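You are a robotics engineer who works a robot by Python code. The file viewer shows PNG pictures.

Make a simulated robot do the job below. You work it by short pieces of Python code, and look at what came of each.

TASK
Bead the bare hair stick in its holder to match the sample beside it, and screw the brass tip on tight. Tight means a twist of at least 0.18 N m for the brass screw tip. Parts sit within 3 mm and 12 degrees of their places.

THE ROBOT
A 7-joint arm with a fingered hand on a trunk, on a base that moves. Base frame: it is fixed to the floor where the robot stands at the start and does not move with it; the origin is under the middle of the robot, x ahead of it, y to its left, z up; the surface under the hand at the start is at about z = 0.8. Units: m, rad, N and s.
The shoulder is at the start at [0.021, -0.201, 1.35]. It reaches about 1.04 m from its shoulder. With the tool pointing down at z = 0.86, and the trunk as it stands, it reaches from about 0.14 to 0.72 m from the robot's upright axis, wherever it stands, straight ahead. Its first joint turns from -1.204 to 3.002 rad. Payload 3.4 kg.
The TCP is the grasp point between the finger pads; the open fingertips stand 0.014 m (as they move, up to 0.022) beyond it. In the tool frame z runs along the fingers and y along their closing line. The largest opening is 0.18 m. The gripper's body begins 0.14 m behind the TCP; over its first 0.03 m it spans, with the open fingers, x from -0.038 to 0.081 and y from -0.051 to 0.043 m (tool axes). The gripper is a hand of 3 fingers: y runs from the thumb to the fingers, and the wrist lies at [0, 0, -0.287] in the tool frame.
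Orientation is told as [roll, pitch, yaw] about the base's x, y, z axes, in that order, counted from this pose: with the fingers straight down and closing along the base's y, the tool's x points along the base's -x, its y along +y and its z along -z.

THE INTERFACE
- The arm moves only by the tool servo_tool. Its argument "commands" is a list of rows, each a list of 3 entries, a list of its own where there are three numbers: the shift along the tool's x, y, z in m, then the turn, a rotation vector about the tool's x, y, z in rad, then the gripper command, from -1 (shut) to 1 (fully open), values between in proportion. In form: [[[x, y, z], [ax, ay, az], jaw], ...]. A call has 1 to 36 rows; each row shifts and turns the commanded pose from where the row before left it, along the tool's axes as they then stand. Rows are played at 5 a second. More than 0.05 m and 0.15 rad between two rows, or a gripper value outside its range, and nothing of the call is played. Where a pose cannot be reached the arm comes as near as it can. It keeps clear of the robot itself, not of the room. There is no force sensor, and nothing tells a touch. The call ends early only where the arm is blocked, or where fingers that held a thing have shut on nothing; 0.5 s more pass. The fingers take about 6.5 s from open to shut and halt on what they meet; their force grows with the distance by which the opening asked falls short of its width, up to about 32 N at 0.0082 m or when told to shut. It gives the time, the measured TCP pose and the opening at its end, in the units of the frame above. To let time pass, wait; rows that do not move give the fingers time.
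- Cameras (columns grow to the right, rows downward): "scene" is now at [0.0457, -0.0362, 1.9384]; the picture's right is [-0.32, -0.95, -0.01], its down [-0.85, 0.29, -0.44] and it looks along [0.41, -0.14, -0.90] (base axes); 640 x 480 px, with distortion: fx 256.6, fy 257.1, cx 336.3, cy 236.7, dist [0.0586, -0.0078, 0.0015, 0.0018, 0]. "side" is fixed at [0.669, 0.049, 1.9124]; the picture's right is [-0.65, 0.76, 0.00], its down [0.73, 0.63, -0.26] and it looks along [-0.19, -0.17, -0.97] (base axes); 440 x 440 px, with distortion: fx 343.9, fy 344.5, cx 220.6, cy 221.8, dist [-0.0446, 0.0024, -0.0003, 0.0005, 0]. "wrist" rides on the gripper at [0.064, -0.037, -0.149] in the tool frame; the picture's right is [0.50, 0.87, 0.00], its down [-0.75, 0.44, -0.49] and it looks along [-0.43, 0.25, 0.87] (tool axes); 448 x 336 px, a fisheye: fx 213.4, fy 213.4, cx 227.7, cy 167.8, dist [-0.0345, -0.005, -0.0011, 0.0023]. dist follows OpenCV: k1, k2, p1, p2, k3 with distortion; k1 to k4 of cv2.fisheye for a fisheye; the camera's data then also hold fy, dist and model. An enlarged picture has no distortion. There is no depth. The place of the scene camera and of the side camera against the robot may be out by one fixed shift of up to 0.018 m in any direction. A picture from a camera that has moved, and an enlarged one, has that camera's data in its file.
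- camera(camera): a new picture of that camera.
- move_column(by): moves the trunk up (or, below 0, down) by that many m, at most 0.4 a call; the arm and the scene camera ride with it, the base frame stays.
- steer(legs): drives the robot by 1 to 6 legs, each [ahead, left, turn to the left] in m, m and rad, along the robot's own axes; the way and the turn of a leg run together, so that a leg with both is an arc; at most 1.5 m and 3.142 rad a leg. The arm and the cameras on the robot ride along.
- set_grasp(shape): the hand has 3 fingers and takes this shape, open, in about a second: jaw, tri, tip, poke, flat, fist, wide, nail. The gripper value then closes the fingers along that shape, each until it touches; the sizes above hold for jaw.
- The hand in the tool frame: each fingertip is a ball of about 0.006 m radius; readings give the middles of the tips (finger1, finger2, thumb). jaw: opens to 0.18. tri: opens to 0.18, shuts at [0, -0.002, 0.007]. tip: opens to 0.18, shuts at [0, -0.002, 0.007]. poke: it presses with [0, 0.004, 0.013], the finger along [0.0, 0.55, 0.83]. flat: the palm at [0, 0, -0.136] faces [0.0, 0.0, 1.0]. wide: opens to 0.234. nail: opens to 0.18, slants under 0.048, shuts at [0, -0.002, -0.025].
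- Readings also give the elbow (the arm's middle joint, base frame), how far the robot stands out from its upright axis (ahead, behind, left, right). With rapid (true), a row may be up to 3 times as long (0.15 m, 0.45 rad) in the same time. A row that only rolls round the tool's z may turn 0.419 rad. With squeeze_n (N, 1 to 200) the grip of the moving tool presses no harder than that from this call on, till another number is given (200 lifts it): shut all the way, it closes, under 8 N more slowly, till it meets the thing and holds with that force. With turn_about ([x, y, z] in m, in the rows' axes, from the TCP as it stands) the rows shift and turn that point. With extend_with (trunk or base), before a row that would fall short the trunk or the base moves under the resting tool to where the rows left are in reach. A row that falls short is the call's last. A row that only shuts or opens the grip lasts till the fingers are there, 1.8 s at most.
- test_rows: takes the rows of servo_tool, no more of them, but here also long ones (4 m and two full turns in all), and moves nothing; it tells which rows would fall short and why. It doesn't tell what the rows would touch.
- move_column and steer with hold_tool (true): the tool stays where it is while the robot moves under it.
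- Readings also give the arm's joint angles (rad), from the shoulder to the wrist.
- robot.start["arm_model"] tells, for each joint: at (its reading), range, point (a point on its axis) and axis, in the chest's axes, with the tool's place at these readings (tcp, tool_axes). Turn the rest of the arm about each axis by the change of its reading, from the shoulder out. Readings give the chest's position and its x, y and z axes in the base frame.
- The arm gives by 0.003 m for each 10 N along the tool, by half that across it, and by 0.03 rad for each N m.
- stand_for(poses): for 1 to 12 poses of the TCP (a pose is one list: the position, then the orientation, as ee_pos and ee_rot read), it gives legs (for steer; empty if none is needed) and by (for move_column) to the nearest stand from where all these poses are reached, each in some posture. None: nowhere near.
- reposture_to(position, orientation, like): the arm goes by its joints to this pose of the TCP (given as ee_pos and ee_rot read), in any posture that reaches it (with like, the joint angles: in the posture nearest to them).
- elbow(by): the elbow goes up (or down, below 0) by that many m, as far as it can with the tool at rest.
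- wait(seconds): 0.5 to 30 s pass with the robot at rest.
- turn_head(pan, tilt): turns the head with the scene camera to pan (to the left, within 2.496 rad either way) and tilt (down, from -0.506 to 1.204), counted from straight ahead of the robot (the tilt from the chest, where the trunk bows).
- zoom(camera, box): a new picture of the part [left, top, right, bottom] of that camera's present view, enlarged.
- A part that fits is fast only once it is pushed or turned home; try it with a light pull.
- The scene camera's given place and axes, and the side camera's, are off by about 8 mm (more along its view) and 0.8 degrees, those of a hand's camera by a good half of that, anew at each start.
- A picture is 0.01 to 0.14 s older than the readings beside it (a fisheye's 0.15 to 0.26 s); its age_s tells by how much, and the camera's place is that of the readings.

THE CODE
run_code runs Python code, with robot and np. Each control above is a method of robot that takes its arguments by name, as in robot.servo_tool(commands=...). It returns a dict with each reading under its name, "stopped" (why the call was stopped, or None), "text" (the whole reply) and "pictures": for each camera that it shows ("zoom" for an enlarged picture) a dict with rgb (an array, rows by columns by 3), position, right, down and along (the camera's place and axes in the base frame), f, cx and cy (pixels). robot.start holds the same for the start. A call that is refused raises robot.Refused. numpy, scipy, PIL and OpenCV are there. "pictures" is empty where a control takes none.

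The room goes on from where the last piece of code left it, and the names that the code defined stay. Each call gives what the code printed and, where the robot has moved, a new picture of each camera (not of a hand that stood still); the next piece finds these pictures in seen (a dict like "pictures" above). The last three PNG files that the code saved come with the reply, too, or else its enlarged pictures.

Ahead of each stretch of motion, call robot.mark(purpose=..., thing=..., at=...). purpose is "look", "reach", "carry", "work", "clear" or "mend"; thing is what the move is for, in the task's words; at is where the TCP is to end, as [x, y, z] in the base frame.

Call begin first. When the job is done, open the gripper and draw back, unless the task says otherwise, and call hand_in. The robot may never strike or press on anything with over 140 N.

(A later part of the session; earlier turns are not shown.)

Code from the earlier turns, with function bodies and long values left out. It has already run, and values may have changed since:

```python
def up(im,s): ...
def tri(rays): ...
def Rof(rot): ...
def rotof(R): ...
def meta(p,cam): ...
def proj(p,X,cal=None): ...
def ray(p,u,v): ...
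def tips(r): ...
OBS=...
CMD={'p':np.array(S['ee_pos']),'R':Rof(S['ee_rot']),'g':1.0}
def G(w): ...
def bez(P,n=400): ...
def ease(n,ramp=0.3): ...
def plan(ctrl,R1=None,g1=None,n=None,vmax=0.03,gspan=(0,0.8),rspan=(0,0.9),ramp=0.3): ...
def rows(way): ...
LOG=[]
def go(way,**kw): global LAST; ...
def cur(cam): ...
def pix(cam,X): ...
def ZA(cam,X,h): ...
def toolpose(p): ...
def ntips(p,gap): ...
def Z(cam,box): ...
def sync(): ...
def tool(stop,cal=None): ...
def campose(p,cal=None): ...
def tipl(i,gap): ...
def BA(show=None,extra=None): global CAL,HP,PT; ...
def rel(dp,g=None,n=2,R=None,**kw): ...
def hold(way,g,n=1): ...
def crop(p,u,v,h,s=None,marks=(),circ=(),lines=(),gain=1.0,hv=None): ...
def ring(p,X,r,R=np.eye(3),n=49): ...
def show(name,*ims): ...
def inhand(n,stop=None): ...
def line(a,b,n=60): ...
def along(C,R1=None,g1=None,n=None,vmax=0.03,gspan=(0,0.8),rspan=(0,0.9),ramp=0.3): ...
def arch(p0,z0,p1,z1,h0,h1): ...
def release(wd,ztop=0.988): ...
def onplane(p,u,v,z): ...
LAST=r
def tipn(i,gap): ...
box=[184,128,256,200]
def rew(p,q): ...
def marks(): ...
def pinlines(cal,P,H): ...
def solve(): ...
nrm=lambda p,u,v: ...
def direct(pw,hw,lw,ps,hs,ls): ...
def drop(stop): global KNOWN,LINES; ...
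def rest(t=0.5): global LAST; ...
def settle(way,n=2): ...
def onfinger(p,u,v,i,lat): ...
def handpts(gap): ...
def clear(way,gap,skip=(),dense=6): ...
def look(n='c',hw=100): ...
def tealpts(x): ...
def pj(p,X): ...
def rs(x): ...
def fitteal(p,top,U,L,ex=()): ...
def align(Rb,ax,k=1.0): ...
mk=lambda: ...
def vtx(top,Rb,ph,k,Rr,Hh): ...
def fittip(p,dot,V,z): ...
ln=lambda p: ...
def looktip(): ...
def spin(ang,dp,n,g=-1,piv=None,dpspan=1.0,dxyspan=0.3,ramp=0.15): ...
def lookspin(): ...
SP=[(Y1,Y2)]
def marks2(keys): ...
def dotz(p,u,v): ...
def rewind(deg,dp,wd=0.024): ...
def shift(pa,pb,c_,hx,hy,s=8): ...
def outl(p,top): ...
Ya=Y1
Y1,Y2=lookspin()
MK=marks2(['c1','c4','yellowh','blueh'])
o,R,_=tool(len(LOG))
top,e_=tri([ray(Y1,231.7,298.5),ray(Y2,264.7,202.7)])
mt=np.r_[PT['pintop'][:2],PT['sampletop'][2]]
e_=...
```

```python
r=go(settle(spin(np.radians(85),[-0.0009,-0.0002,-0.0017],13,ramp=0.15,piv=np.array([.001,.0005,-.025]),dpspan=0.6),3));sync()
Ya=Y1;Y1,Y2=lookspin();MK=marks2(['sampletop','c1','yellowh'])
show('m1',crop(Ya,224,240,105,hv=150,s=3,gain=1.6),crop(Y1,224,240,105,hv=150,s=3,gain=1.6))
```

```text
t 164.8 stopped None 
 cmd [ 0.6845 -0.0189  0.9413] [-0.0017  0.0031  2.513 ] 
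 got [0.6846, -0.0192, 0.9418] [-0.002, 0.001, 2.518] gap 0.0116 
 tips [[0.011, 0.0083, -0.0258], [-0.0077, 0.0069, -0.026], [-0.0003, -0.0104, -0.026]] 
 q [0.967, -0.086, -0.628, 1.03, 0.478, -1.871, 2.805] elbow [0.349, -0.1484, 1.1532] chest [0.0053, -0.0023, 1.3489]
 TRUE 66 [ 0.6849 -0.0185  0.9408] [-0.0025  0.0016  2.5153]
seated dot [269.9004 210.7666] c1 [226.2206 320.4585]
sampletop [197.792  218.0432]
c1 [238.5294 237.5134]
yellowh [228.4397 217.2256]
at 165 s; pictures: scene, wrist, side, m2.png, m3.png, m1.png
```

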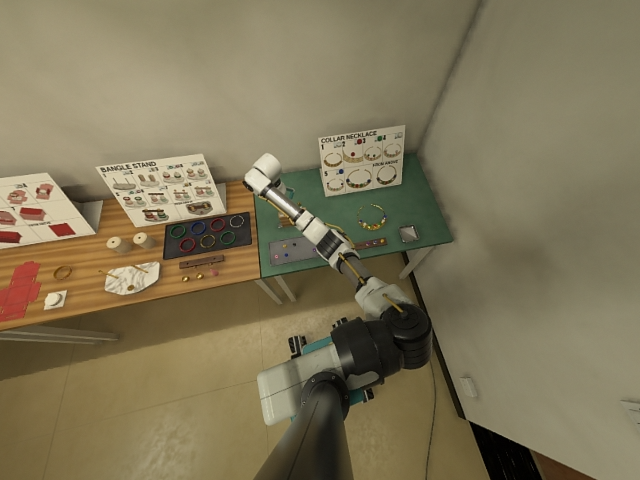

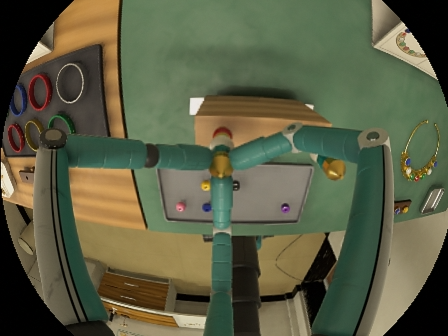

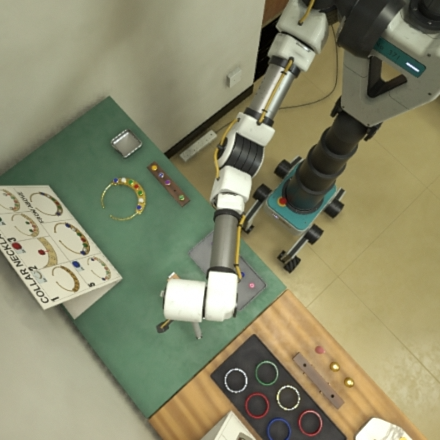

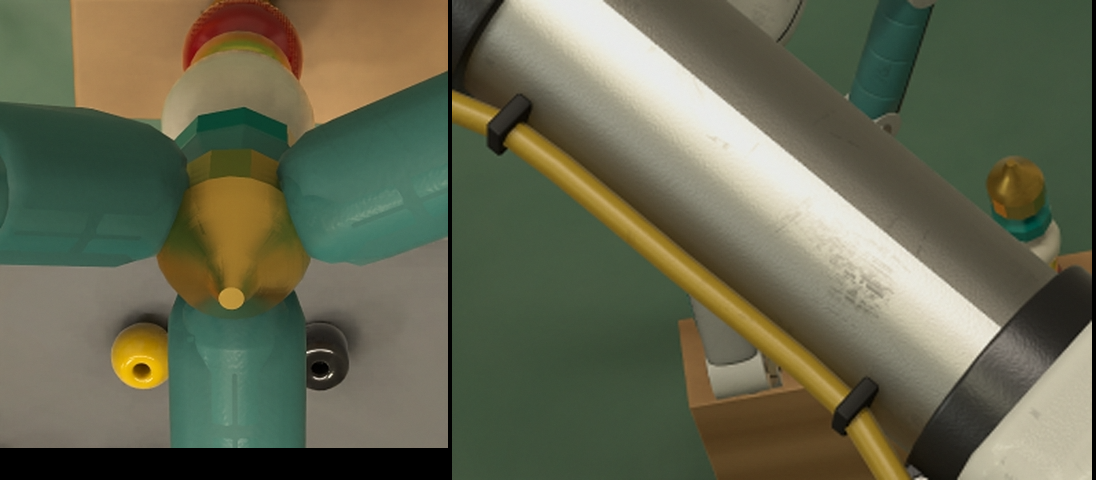

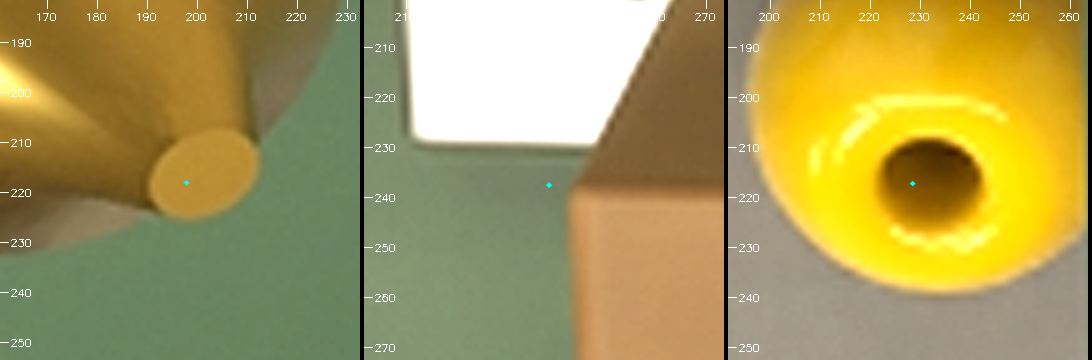

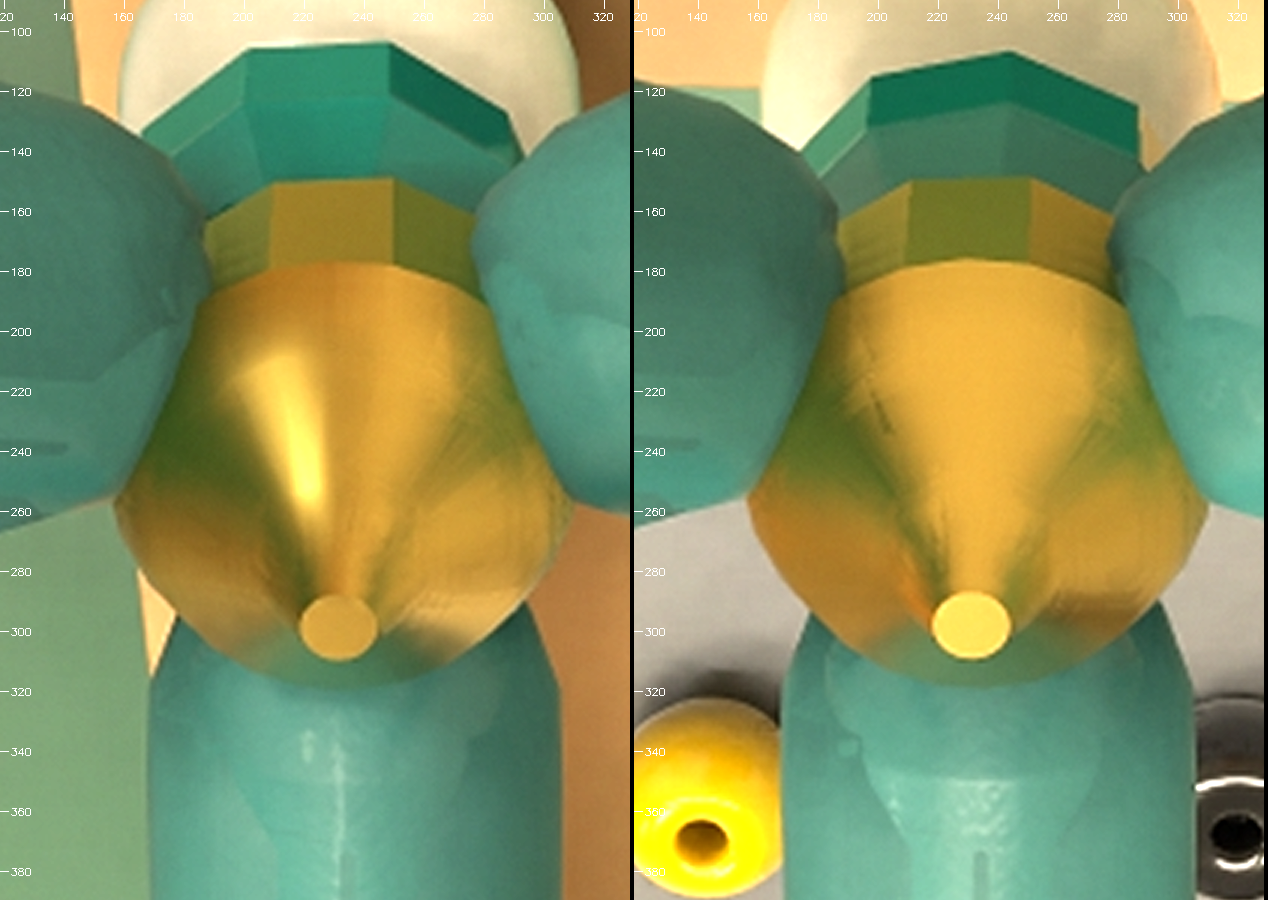

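```python
OBS['sampletop']+=[(MK[0],201.3,216.5,1.5)];OBS['c1']+=[(MK[1],241.7,238,1.5)];OBS['yellowh']+=[(MK[2],231.7,217.3,1.5)]
solve();print('dot over sample (mm), miss',dotz(Y1,231.3,297.7))
o,R,_=tool(len(LOG));print('tool',o,rotof(R))
dxy=PT['pintop'][:2]-o[:2]+[0.0002,0.0];print(dxy)
way=rewind(331,np.r_[dxy,0.9423-o[2]])
if clear(way,0.024,skip=('pin',))>0.004:
    r=go(settle(way,3));sync();Y1,Y2=lookspin();MK=marks2(['sampletop','c1','yellowh'])
    st=PT['sampletop'];mt=np.r_[PT['pintop'][:2],st[2]]
    show('m2',crop(Y2,*proj(Y2,mt-[0,0,.04]),65,hv=100,s=4,gain=1.3,lines=outl(Y2,mt)),crop(Y2,*proj(Y2,st-[0,0,.04]),62,hv=100,s=4,gain=1.3,lines=outl(Y2,st)))
```

```text
cost 132.88153320620322 812
wrist [ 0.0052  0.0046  0.0073 -0.0016 -0.0009  0.0009]
('t', 66) [ 0.      0.0004  0.0001  0.0001 -0.0003 -0.0009]
pintop [ 0.6858 -0.0185  0.9661] [(-1.5, -0.9), (0.1, 0.3), (0.0, 0.1), (-0.3, 0.2), (0.5, -0.8), (-0.5, 0.4)]
lines [-0.1 -0.  -0.8 -0.4  0.5  0.  -0.8 -0.4 -0.1  0.7  0.2  0.6 -0.2 -0.1  0.3  0.7 -0.2 -0.4  0.5  0.6 -0.6 -0.1 -0.2]
dot over sample (mm), miss (np.float64(0.66), 0.85)
tool [ 0.6849 -0.0181  0.9409] [-0.0028  0.0018  2.5144]
[ 0.0011 -0.0004]
clearance mm {'holder': 53.9, 'pin': 8.4, 'sample': 6.1, 'black': 167.1, 'blue': 187.2, 'yellow': 165.7, 'pink': 193.7, 'purple': 207.3}
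t 170.4 stopped None 
 cmd [ 0.686  -0.0189  0.9422] [0.     0.     2.0091] 
 got [0.6881, -0.0201, 0.943] [-0.002, 0.005, 2.009] gap 0.0238 
 tips [[0.0161, 0.0101, -0.0254], [-0.0154, 0.0083, -0.0245], [0.0002, -0.0187, -0.0245]] 
 q [1.3, 0.188, -1.414, 1.136, 1.274, -1.552, -2.649] elbow [0.3899, -0.2419, 1.2479] chest [0.0067, -0.0035, 1.3479]
 TRUE 67 [ 0.6868 -0.0193  0.9418] [-0.0012  0.0038  2.008 ]
seated dot [267.1206 209.7068] c1 [223.7433 319.5275]
sampletop [187.1979 246.1744]
c1 [240.0185 239.1294]
yellowh [221.4828 218.8   ]
at 170 s; pictures: scene, wrist, side, m1.png, m3.png, m2.png
```

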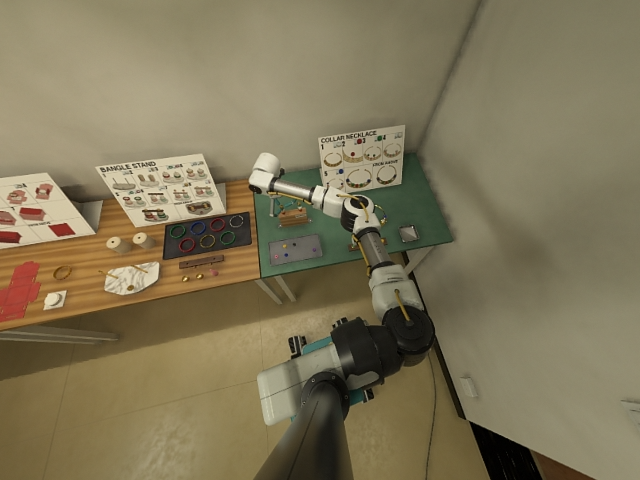

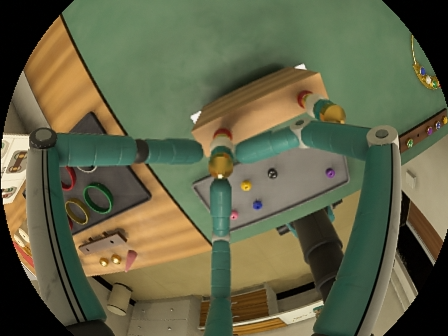

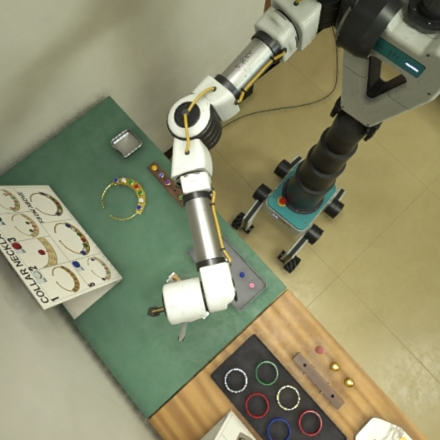

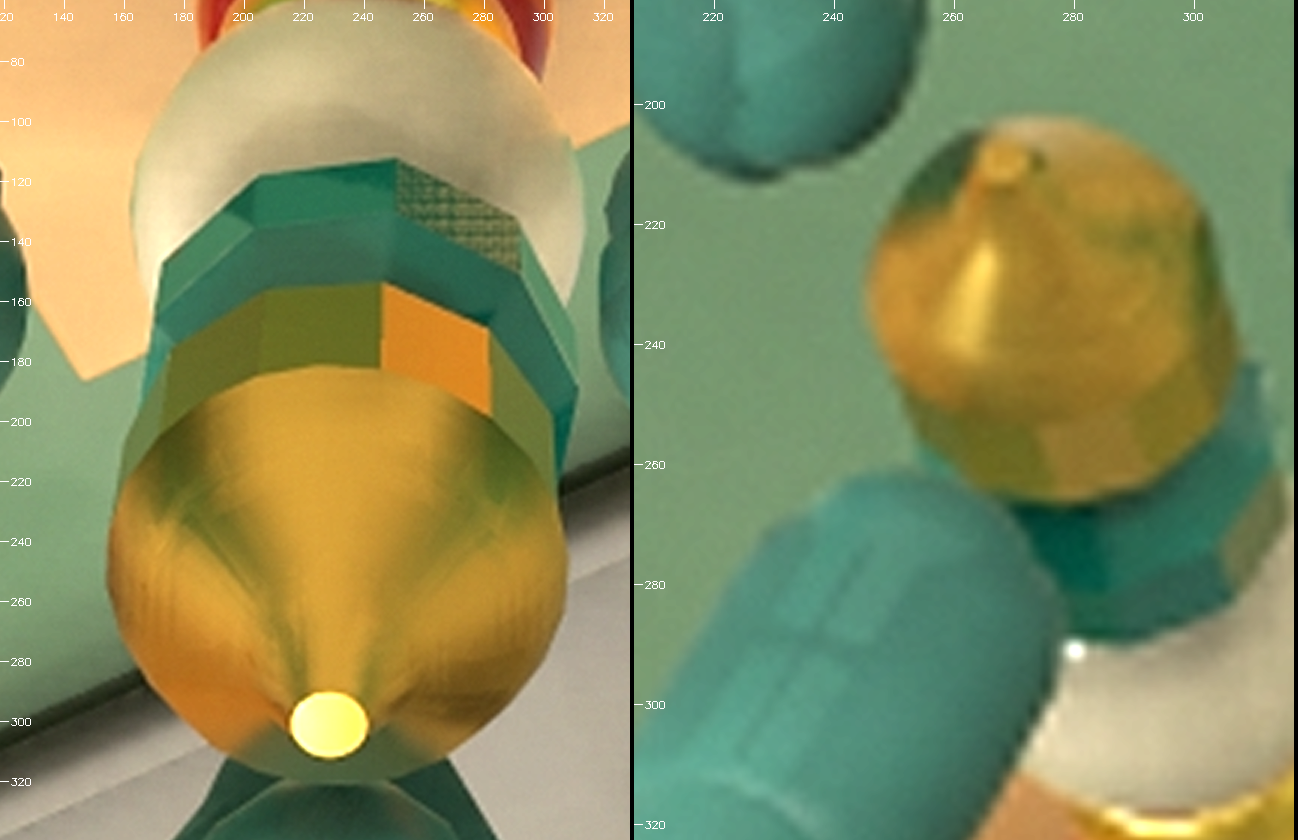

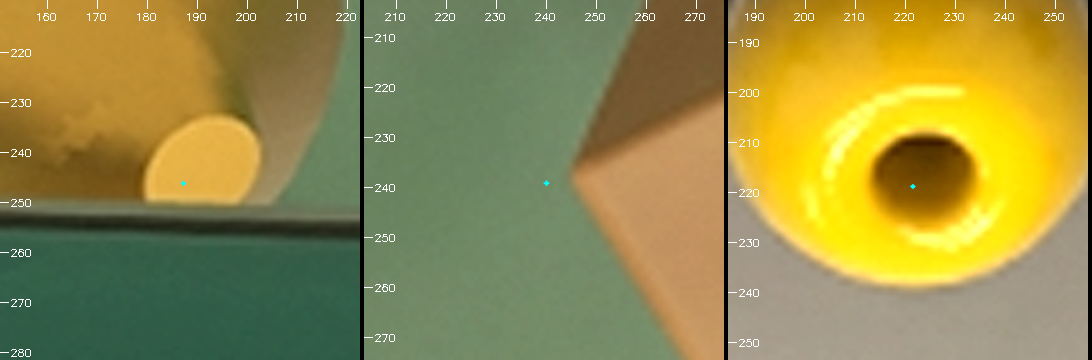

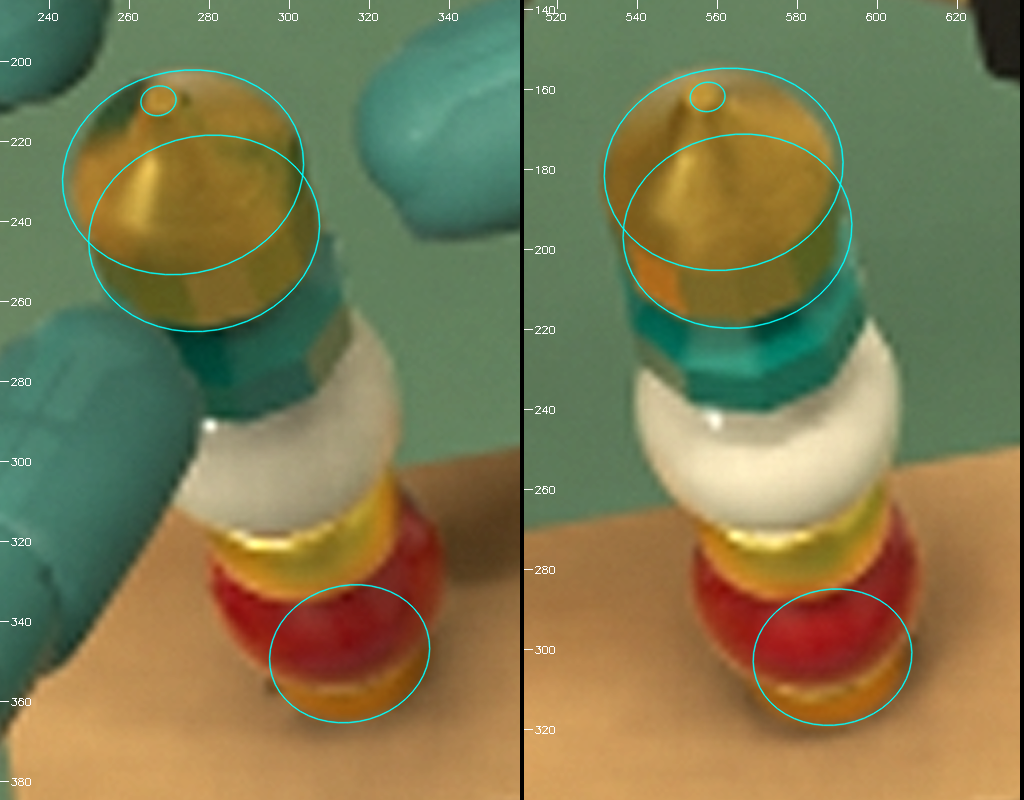

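```python
OBS['sampletop']+=[(MK[0],191,244,2)];OBS['c1']+=[(MK[1],243.7,236.7,1.5)];OBS['yellowh']+=[(MK[2],223.7,217.7,1.5)]
solve();o,R,_=tool(len(LOG))
top,e_=tri([ray(Y1,228.3,301),ray(Y2,268.3,209.3)]);print((top-mt)*1000,e_,'in tool',R.T@(top-o))
PIV=np.array([0.,0.,-.025])
dxy=top[:2]-(o+R@PIV)[:2];dz=top[2]-0.0378-o[2];print(dxy,dz)
assert np.abs(np.r_[dxy,dz]).max()<0.003
p1=CMD['p']+np.r_[dxy,dz+0.0005]
r=go([(p1,CMD['R'],G(0.02)),(p1,CMD['R'],-1),(p1-[0,0,.0012],CMD['R'],-1)],squeeze_n=18)
sync();Yg=Z('wrist',box)
r=go(settle(spin(np.radians(135),[0,0,-0.0005],19,ramp=0.15),3));sync()
Y1,Y2=lookspin()
show('m3',crop(Yg,224,240,105,hv=150,s=3,gain=1.6),crop(Y1,224,240,105,hv=150,s=3,gain=1.6))
```

```text
cost 133.1114591322929 824
wrist [ 0.0052  0.0046  0.0073 -0.0016 -0.0009  0.0009]
('t', 67) [ 0.0001  0.0005  0.0001  0.0002 -0.0001  0.0001]
pintop [ 0.6858 -0.0185  0.9661] [(-1.5, -0.9), (0.1, 0.3), (0.0, 0.1), (-0.3, 0.2), (0.5, -0.8), (-0.5, 0.4)]
lines [-0.1 -0.  -0.8 -0.4  0.5  0.  -0.8 -0.4 -0.1  0.7  0.2  0.6 -0.2 -0.1  0.3  0.7 -0.2 -0.3  0.5  0.6 -0.6 -0.1 -0.2]
[ 0.084  -0.4459 -0.1635] [9.39704823401111e-05, 9.397048234013152e-05] in tool [-0.0002  0.0009 -0.0375]
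[-0.0009 -0.0002] -0.00025727106368533814
t 172.1 stopped None 
 cmd [ 0.6859 -0.0195  0.9409] [-0.0012  0.0038  2.008 ] 
 got [0.686, -0.021, 0.944] [-0.002, 0.005, 2.007] gap 0.0145 
 tips [[0.012, 0.0059, -0.0255], [-0.0099, 0.0061, -0.0266], [-0.0003, -0.0111, -0.0267]] 
 q [1.3, 0.194, -1.412, 1.145, 1.274, -1.553, -2.644] elbow [0.3925, -0.2437, 1.2496] chest [0.0066, -0.0035, 1.3479]
 TRUE 68 [ 0.6854 -0.0193  0.9422] [-0.001   0.0037  2.0073]
t 176.6 stopped None 
 cmd [ 0.6854 -0.0193  0.9417] [-0.0019 -0.0033 -0.3488] 
 got [0.6857, -0.0193, 0.9434] [0.001, -0.006, -0.348] gap 0.0134 
 tips [[0.0099, 0.0069, -0.0264], [-0.0106, 0.0064, -0.026], [-0.0003, -0.0111, -0.0267]] 
 q [1.18, 0.155, -1.19, 1.136, 1.073, -1.669, -0.342] elbow [0.3807, -0.2303, 1.2125] chest [0.0064, -0.0029, 1.3482]
 TRUE 69 [ 0.685  -0.02    0.9419] [ 0.     -0.0063 -0.3488]
seated dot [268.336  211.3729] c1 [224.876  320.9989]
at 177 s; pictures: scene, wrist, side, m1.png, m2.png, m3.png
```

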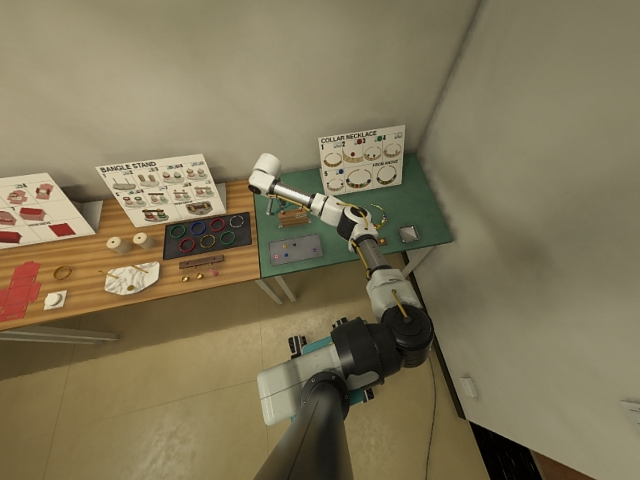

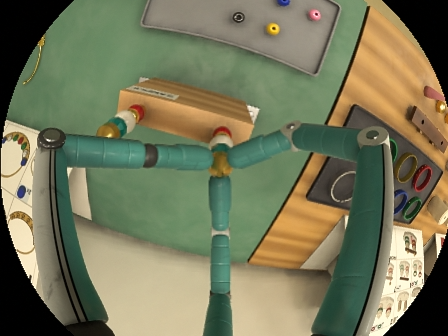

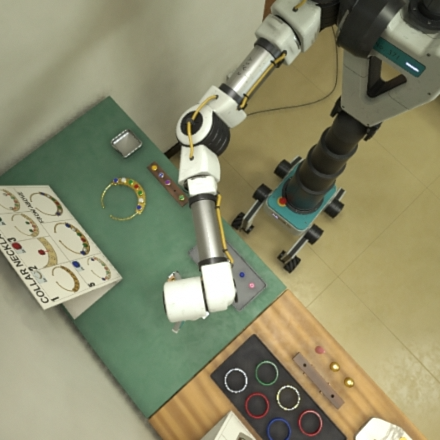

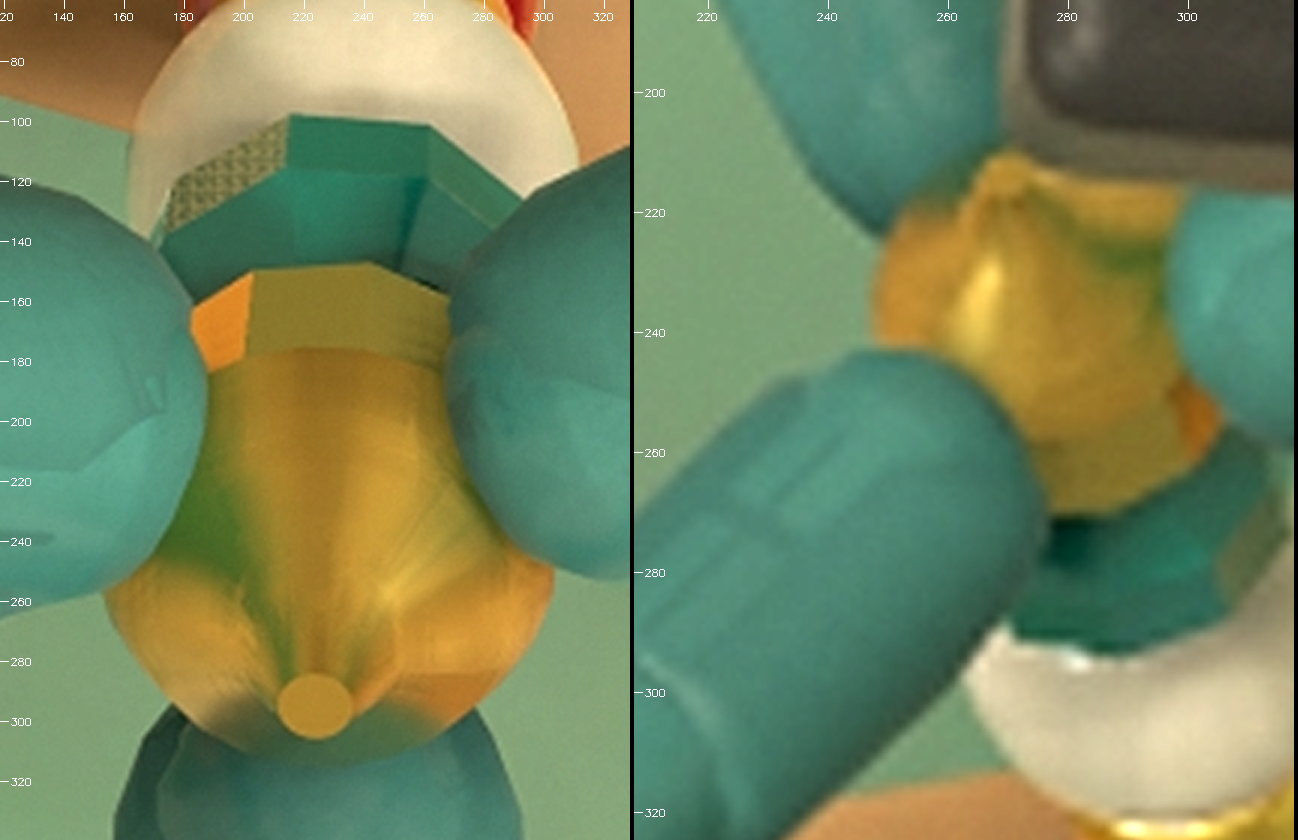

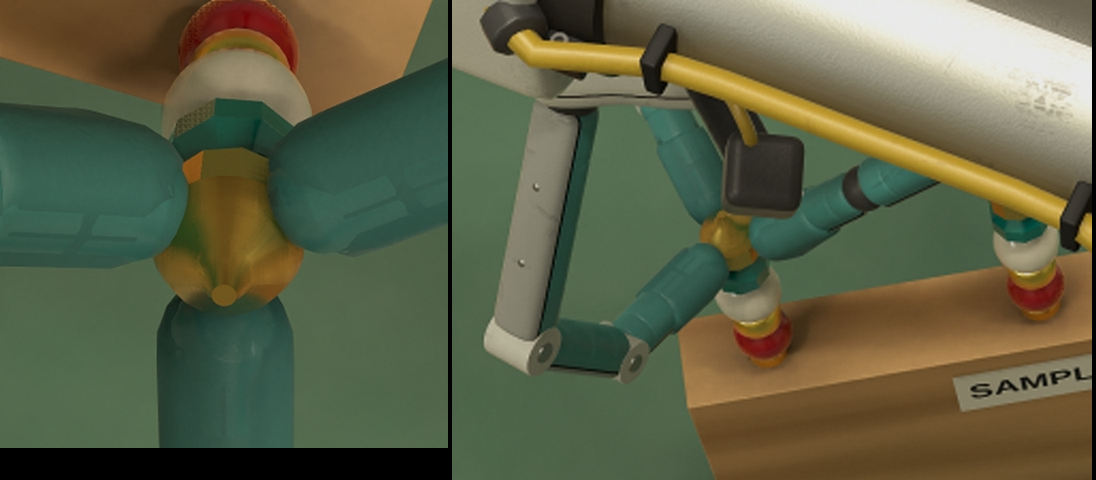

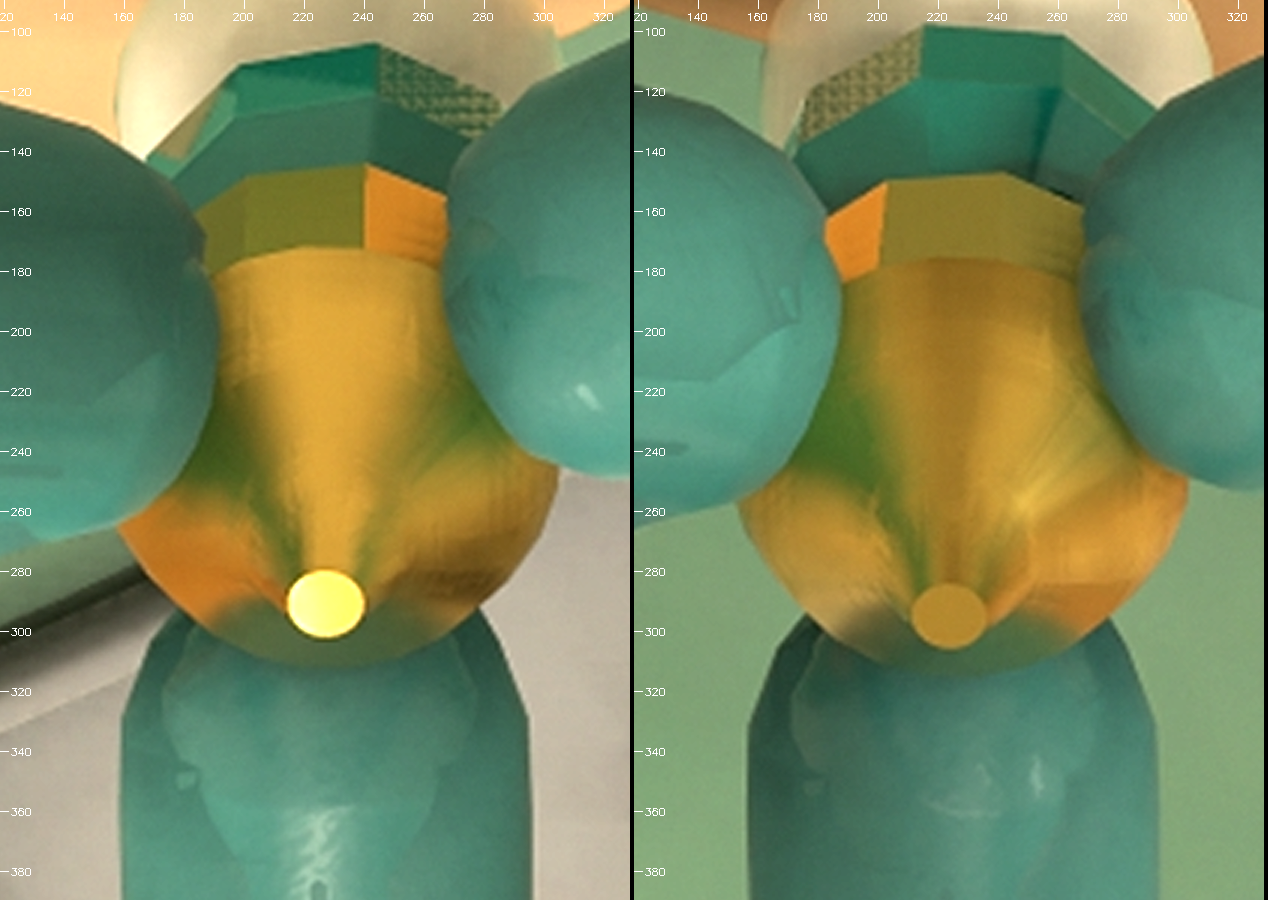

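```python
r=go(settle(spin(np.radians(105),[0.0001,-0.0003,-0.0003],15,ramp=0.15),3));sync()
Ya=Y1;Y1,Y2=lookspin()
show('m3',crop(Ya,224,240,105,hv=150,s=3,gain=1.6),crop(Y1,224,240,105,hv=150,s=3,gain=1.6))
```

```text
t 180.3 stopped None 
 cmd [ 0.6851 -0.0203  0.9416] [ 0.0061  0.0017 -2.1814] 
 got [0.6869, -0.0202, 0.9429] [0.01, -0.002, -2.183] gap 0.0142 
 tips [[0.0105, 0.0062, -0.0258], [-0.0096, 0.0058, -0.0266], [-0.0012, -0.0123, -0.027]] 
 q [1.059, 0.056, -0.927, 1.087, 0.805, -1.787, 1.381] elbow [0.3642, -0.197, 1.1759] chest [0.0061, -0.0015, 1.3505]
 TRUE 70 [ 0.6854 -0.0197  0.942 ] [ 0.0086 -0.0016 -2.182 ]
seated dot [270.0379 211.5307] c1 [226.4605 321.1321]
at 180 s; pictures: scene, wrist, side, m1.png, m2.png, m3.png
```

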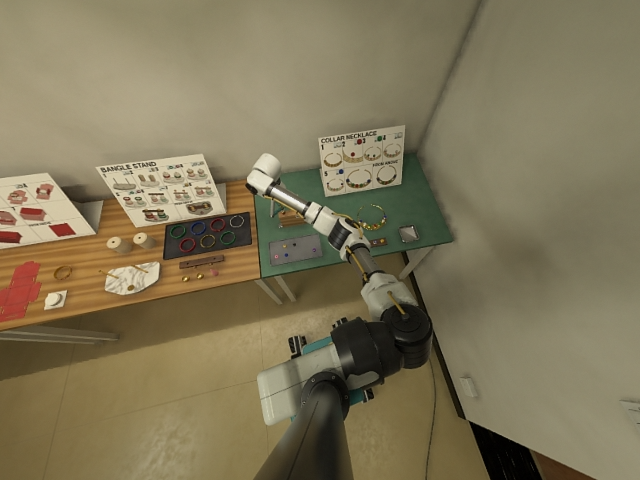

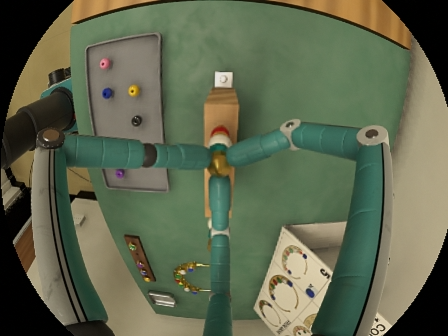

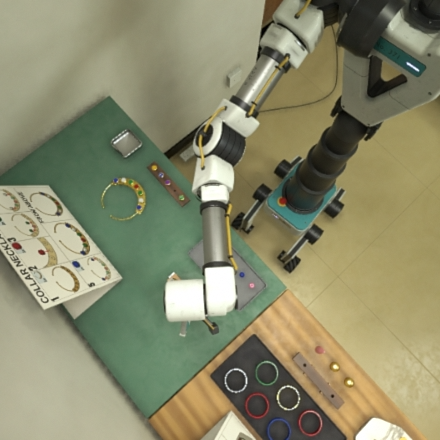

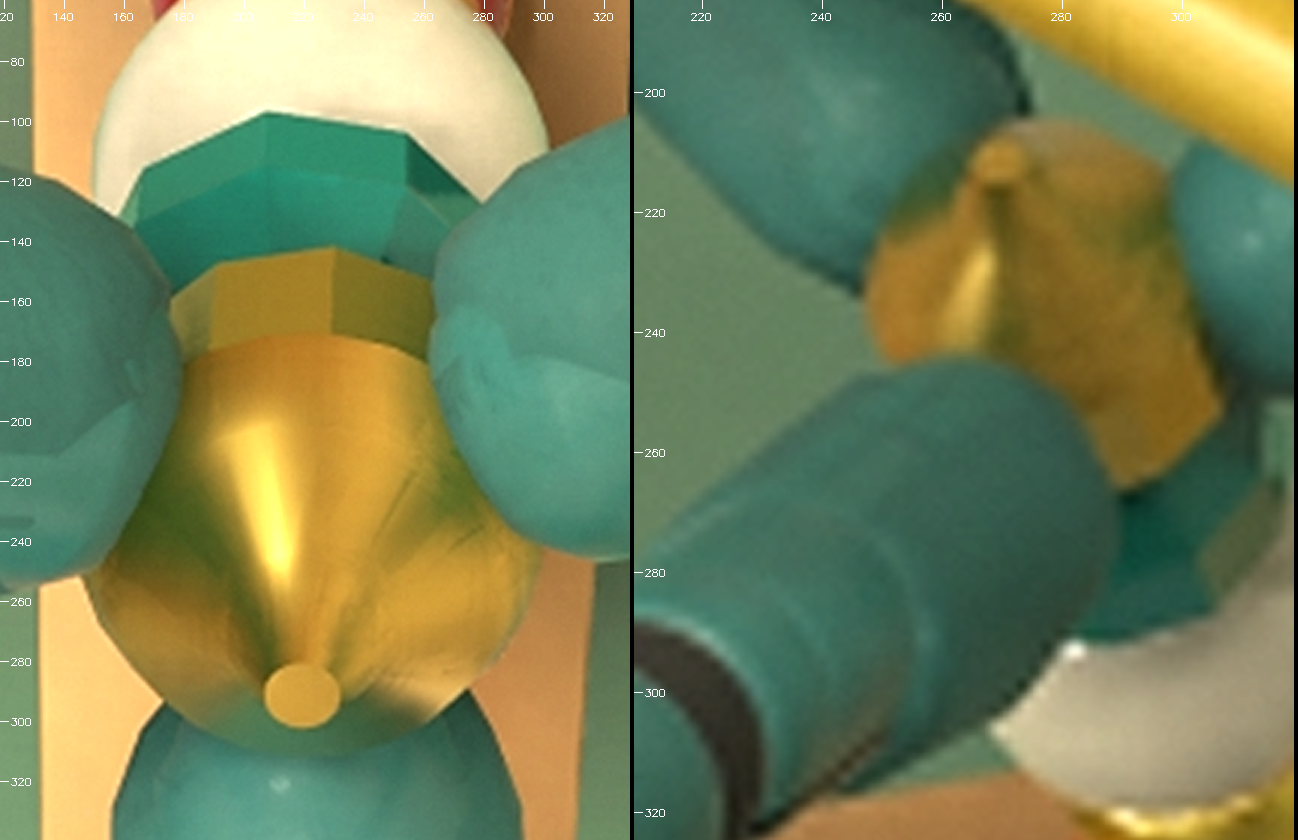

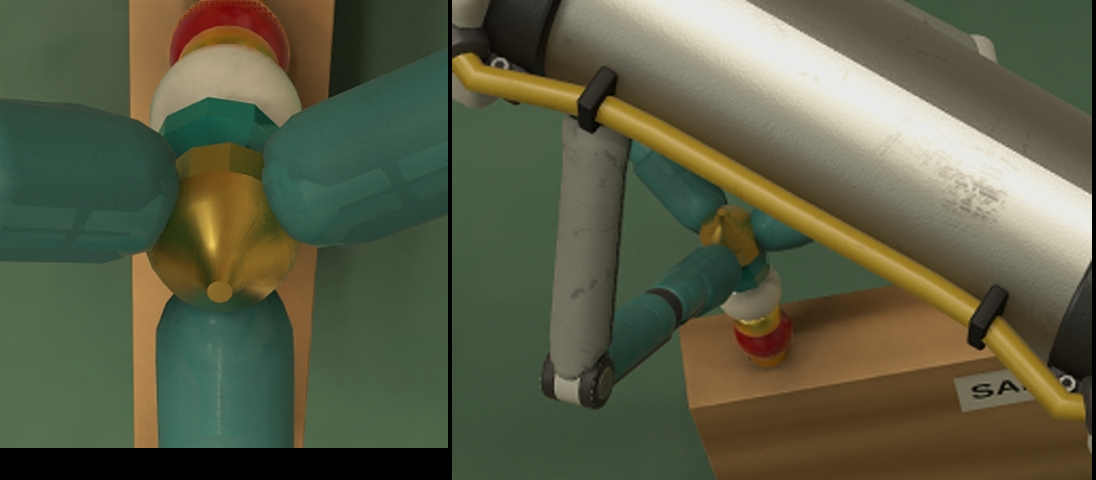

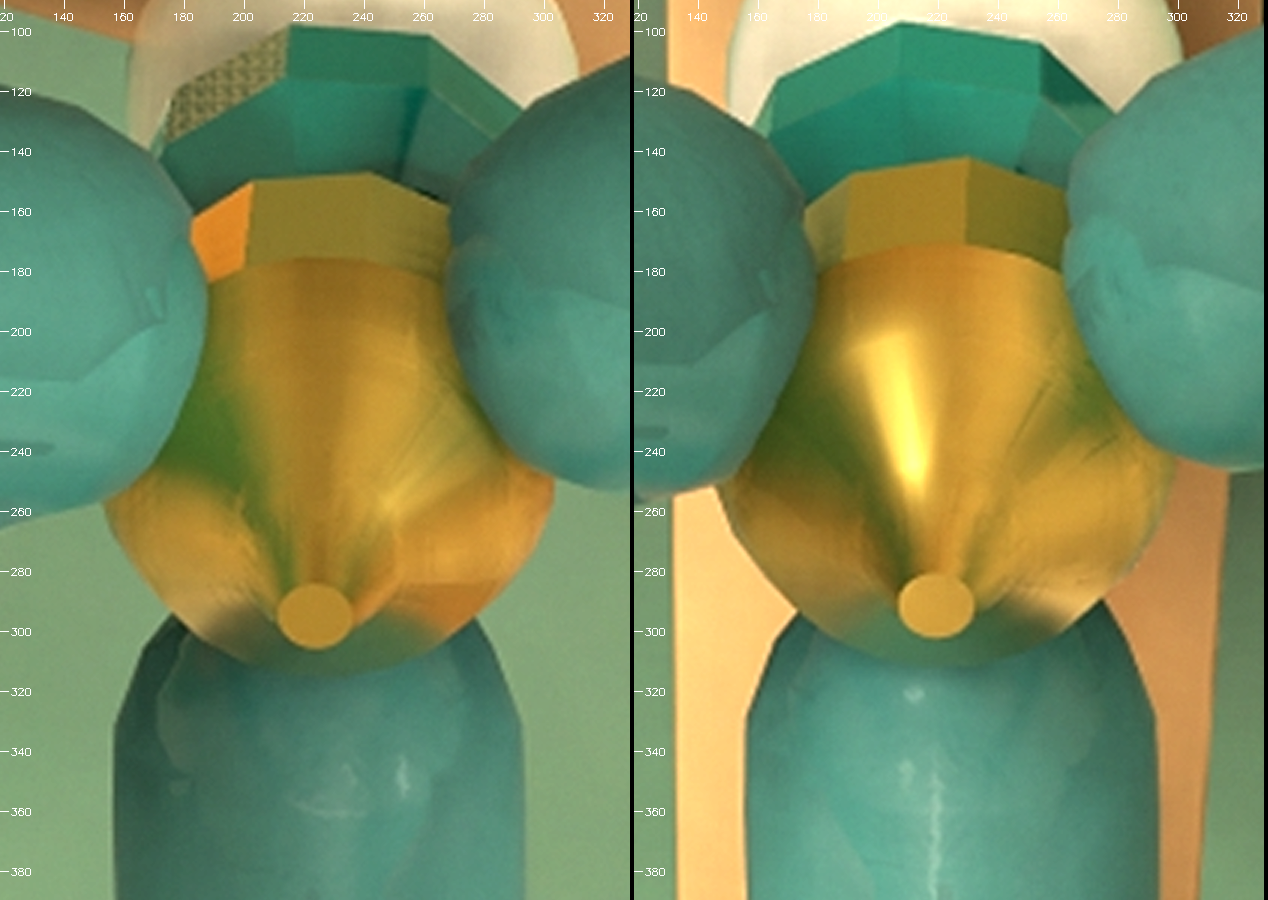

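```python
r=go(settle(spin(np.radians(15),[0,0,0],4,ramp=0),3));sync()
Ya=Y1;Y1,Y2=lookspin()
show('m3',crop(Ya,224,240,105,hv=150,s=3,gain=1.6),crop(Y1,224,240,105,hv=150,s=3,gain=1.6))
```

```text
t 181.8 stopped None 
 cmd [ 0.6854 -0.0197  0.942 ] [ 0.0087  0.0006 -2.4438] 
 got [0.6869, -0.0202, 0.9429] [0.007, 0.002, -2.443] gap 0.0142 
 tips [[0.0105, 0.0054, -0.0263], [-0.0096, 0.0058, -0.0266], [-0.0012, -0.0123, -0.027]] 
 q [1.04, 0.035, -0.874, 1.079, 0.752, -1.805, 1.616] elbow [0.3617, -0.1881, 1.1732] chest [0.006, -0.0016, 1.3505]
 TRUE 71 [ 0.6863 -0.0196  0.9417] [ 0.0063  0.0004 -2.443 ]
seated dot [269.5696 211.8237] c1 [226.022  321.4342]
at 182 s; pictures: scene, wrist, side, m1.png, m2.png, m3.png
```

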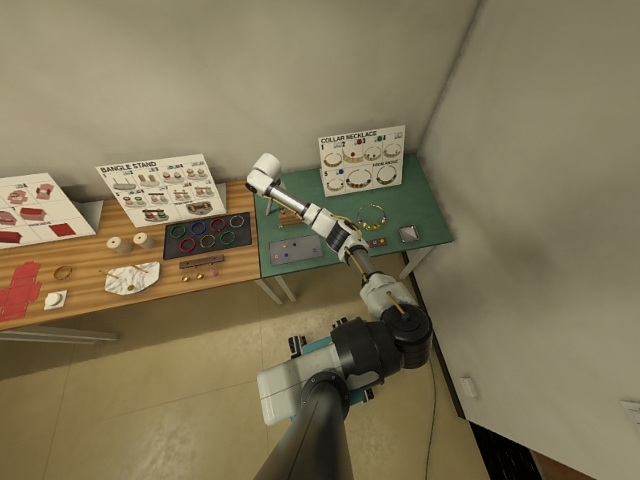

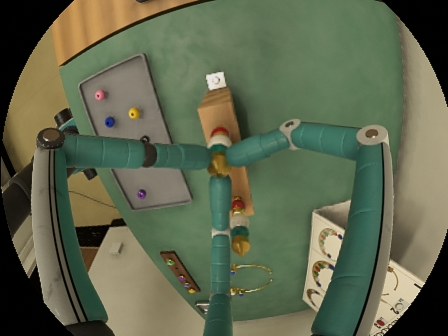

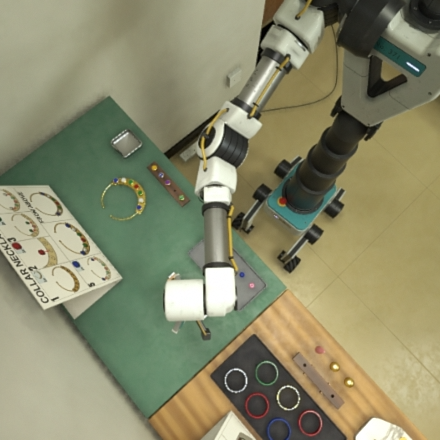

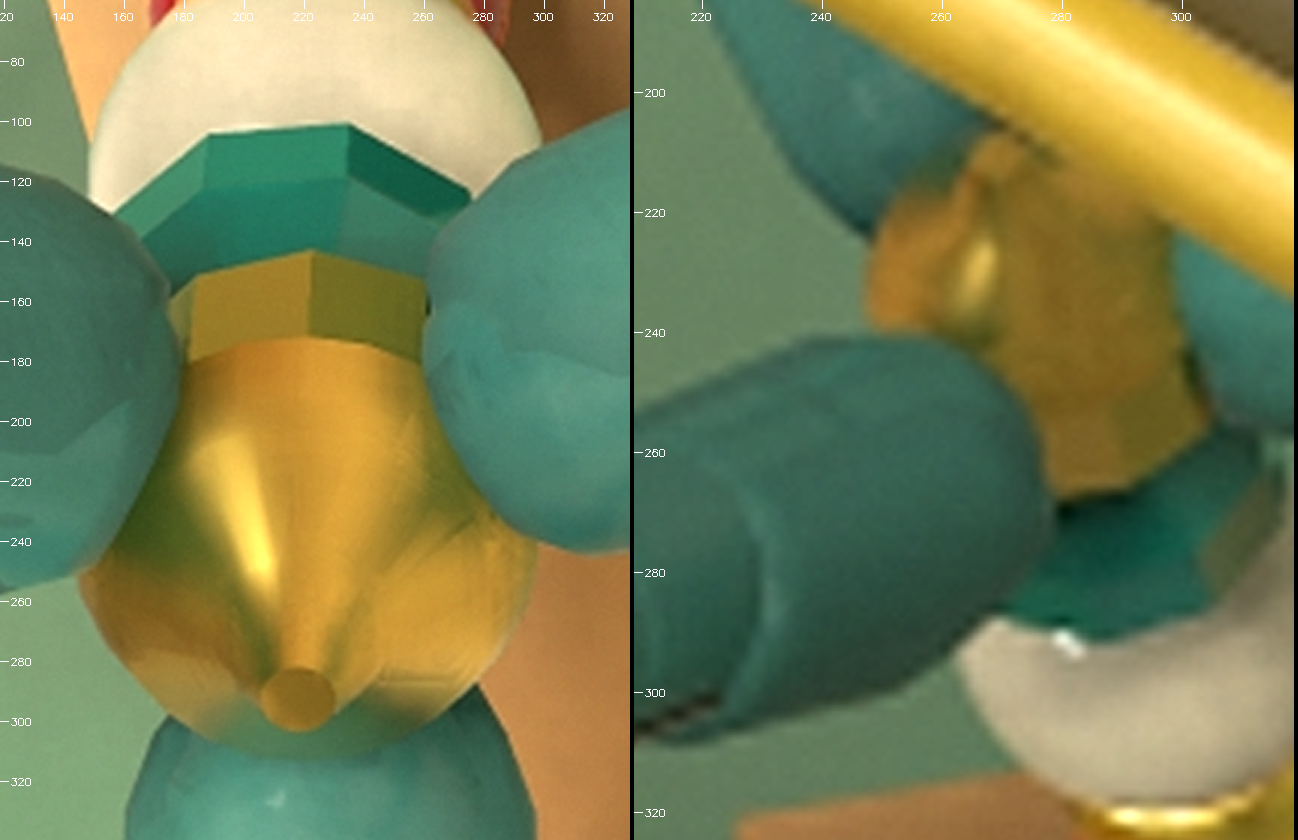

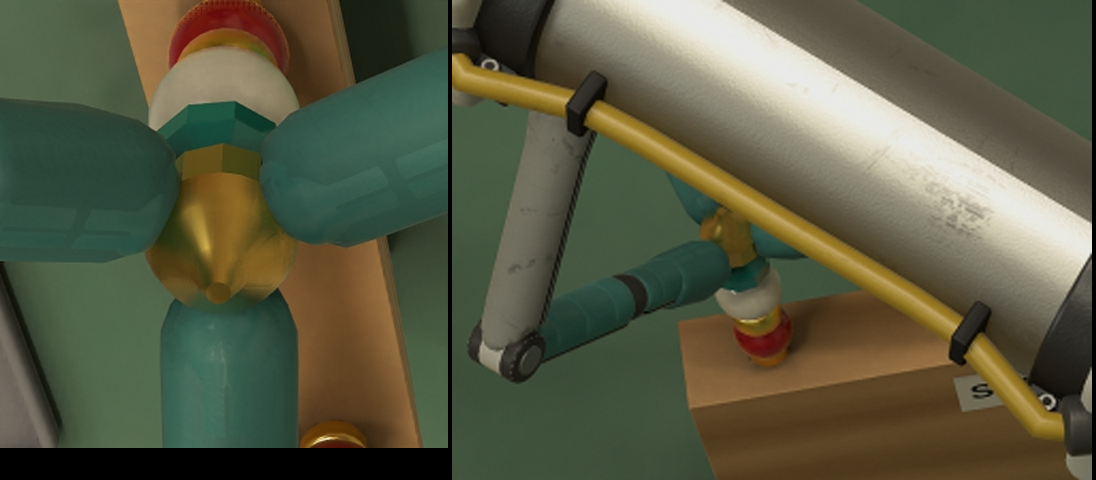

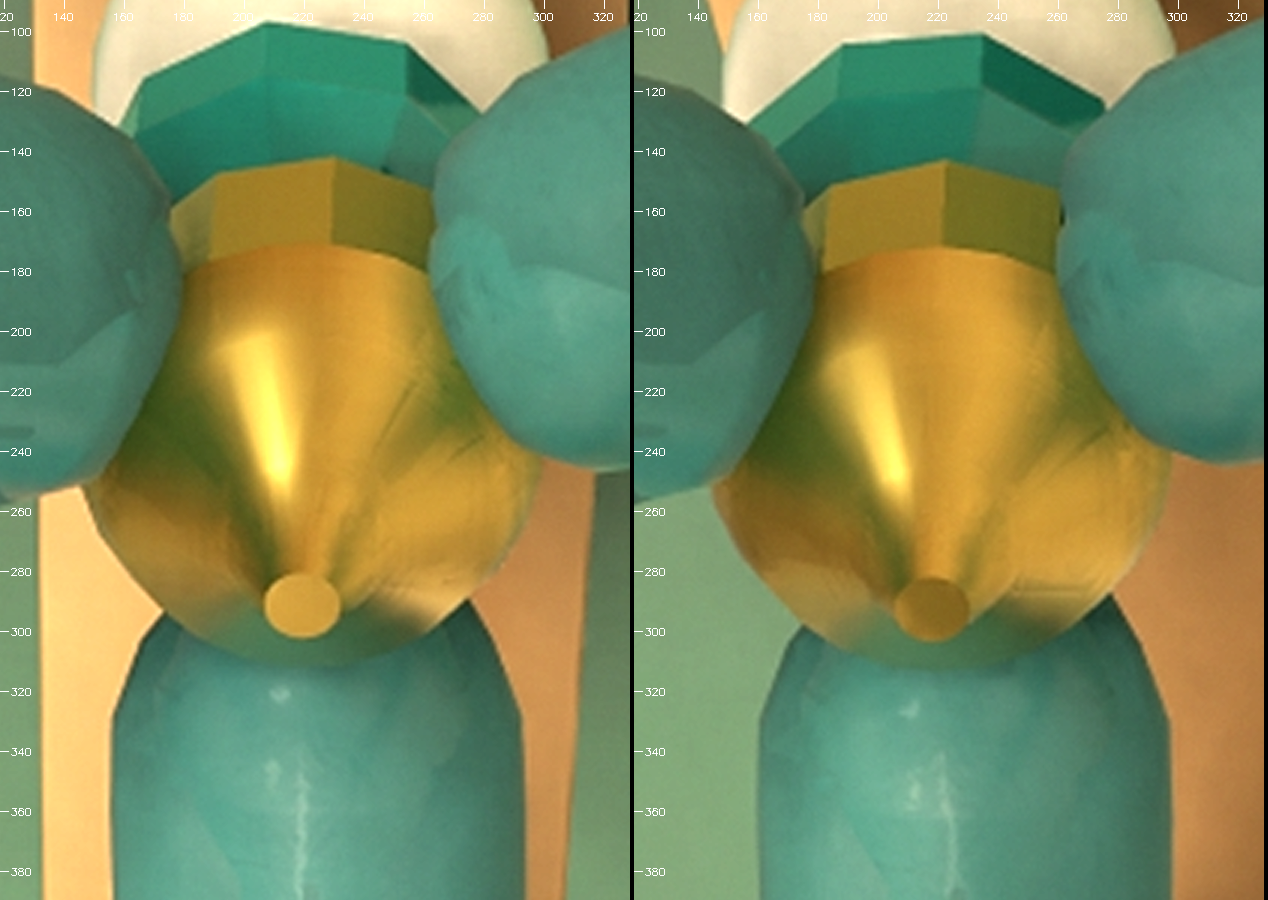

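```python
TG=[]
def rec():
    d_={'box':Z('wrist',box),'full':cur('wrist'),'L':Z('wrist',[20,20,200,130]),'R':Z('wrist',[260,190,400,320]),'mid':Z('wrist',[120,70,320,270]),'r':LAST};TG.append(d_);return d_
rec()
def tight(deg,**kw):
    global Ya,Y1,Y2
    r=go(settle(spin(np.radians(deg),[0,0,0],max(2,int(deg/4)),ramp=0),3),**kw);sync()
    Ya=Y1;Y1,Y2=lookspin();rec()
    show('m3',crop(Ya,224,240,105,hv=150,s=3,gain=1.6),crop(Y1,224,240,105,hv=150,s=3,gain=1.6))
tight(20)
```

```text
t 183.7 stopped None 
 cmd [ 0.6863 -0.0196  0.9417] [ 0.0058  0.0026 -2.7921] 
 got [0.6827, -0.0215, 0.9411] [0.006, 0.009, -2.8] gap 0.0123 
 tips [[0.0014, 0.0086, -0.028], [-0.0061, 0.0035, -0.0297], [-0.0006, -0.0129, -0.0273]] 
 q [1.014, 0.016, -0.822, 1.086, 0.693, -1.824, 1.948] elbow [0.3571, -0.1816, 1.1619] chest [0.0045, -0.0045, 1.3478]
 TRUE 72 [ 0.682  -0.0202  0.9412] [ 0.0044  0.0079 -2.7979]
seated dot [263.9502 209.8731] c1 [221.2277 319.8287]
at 184 s; pictures: scene, wrist, side, m1.png, m2.png, m3.png
```

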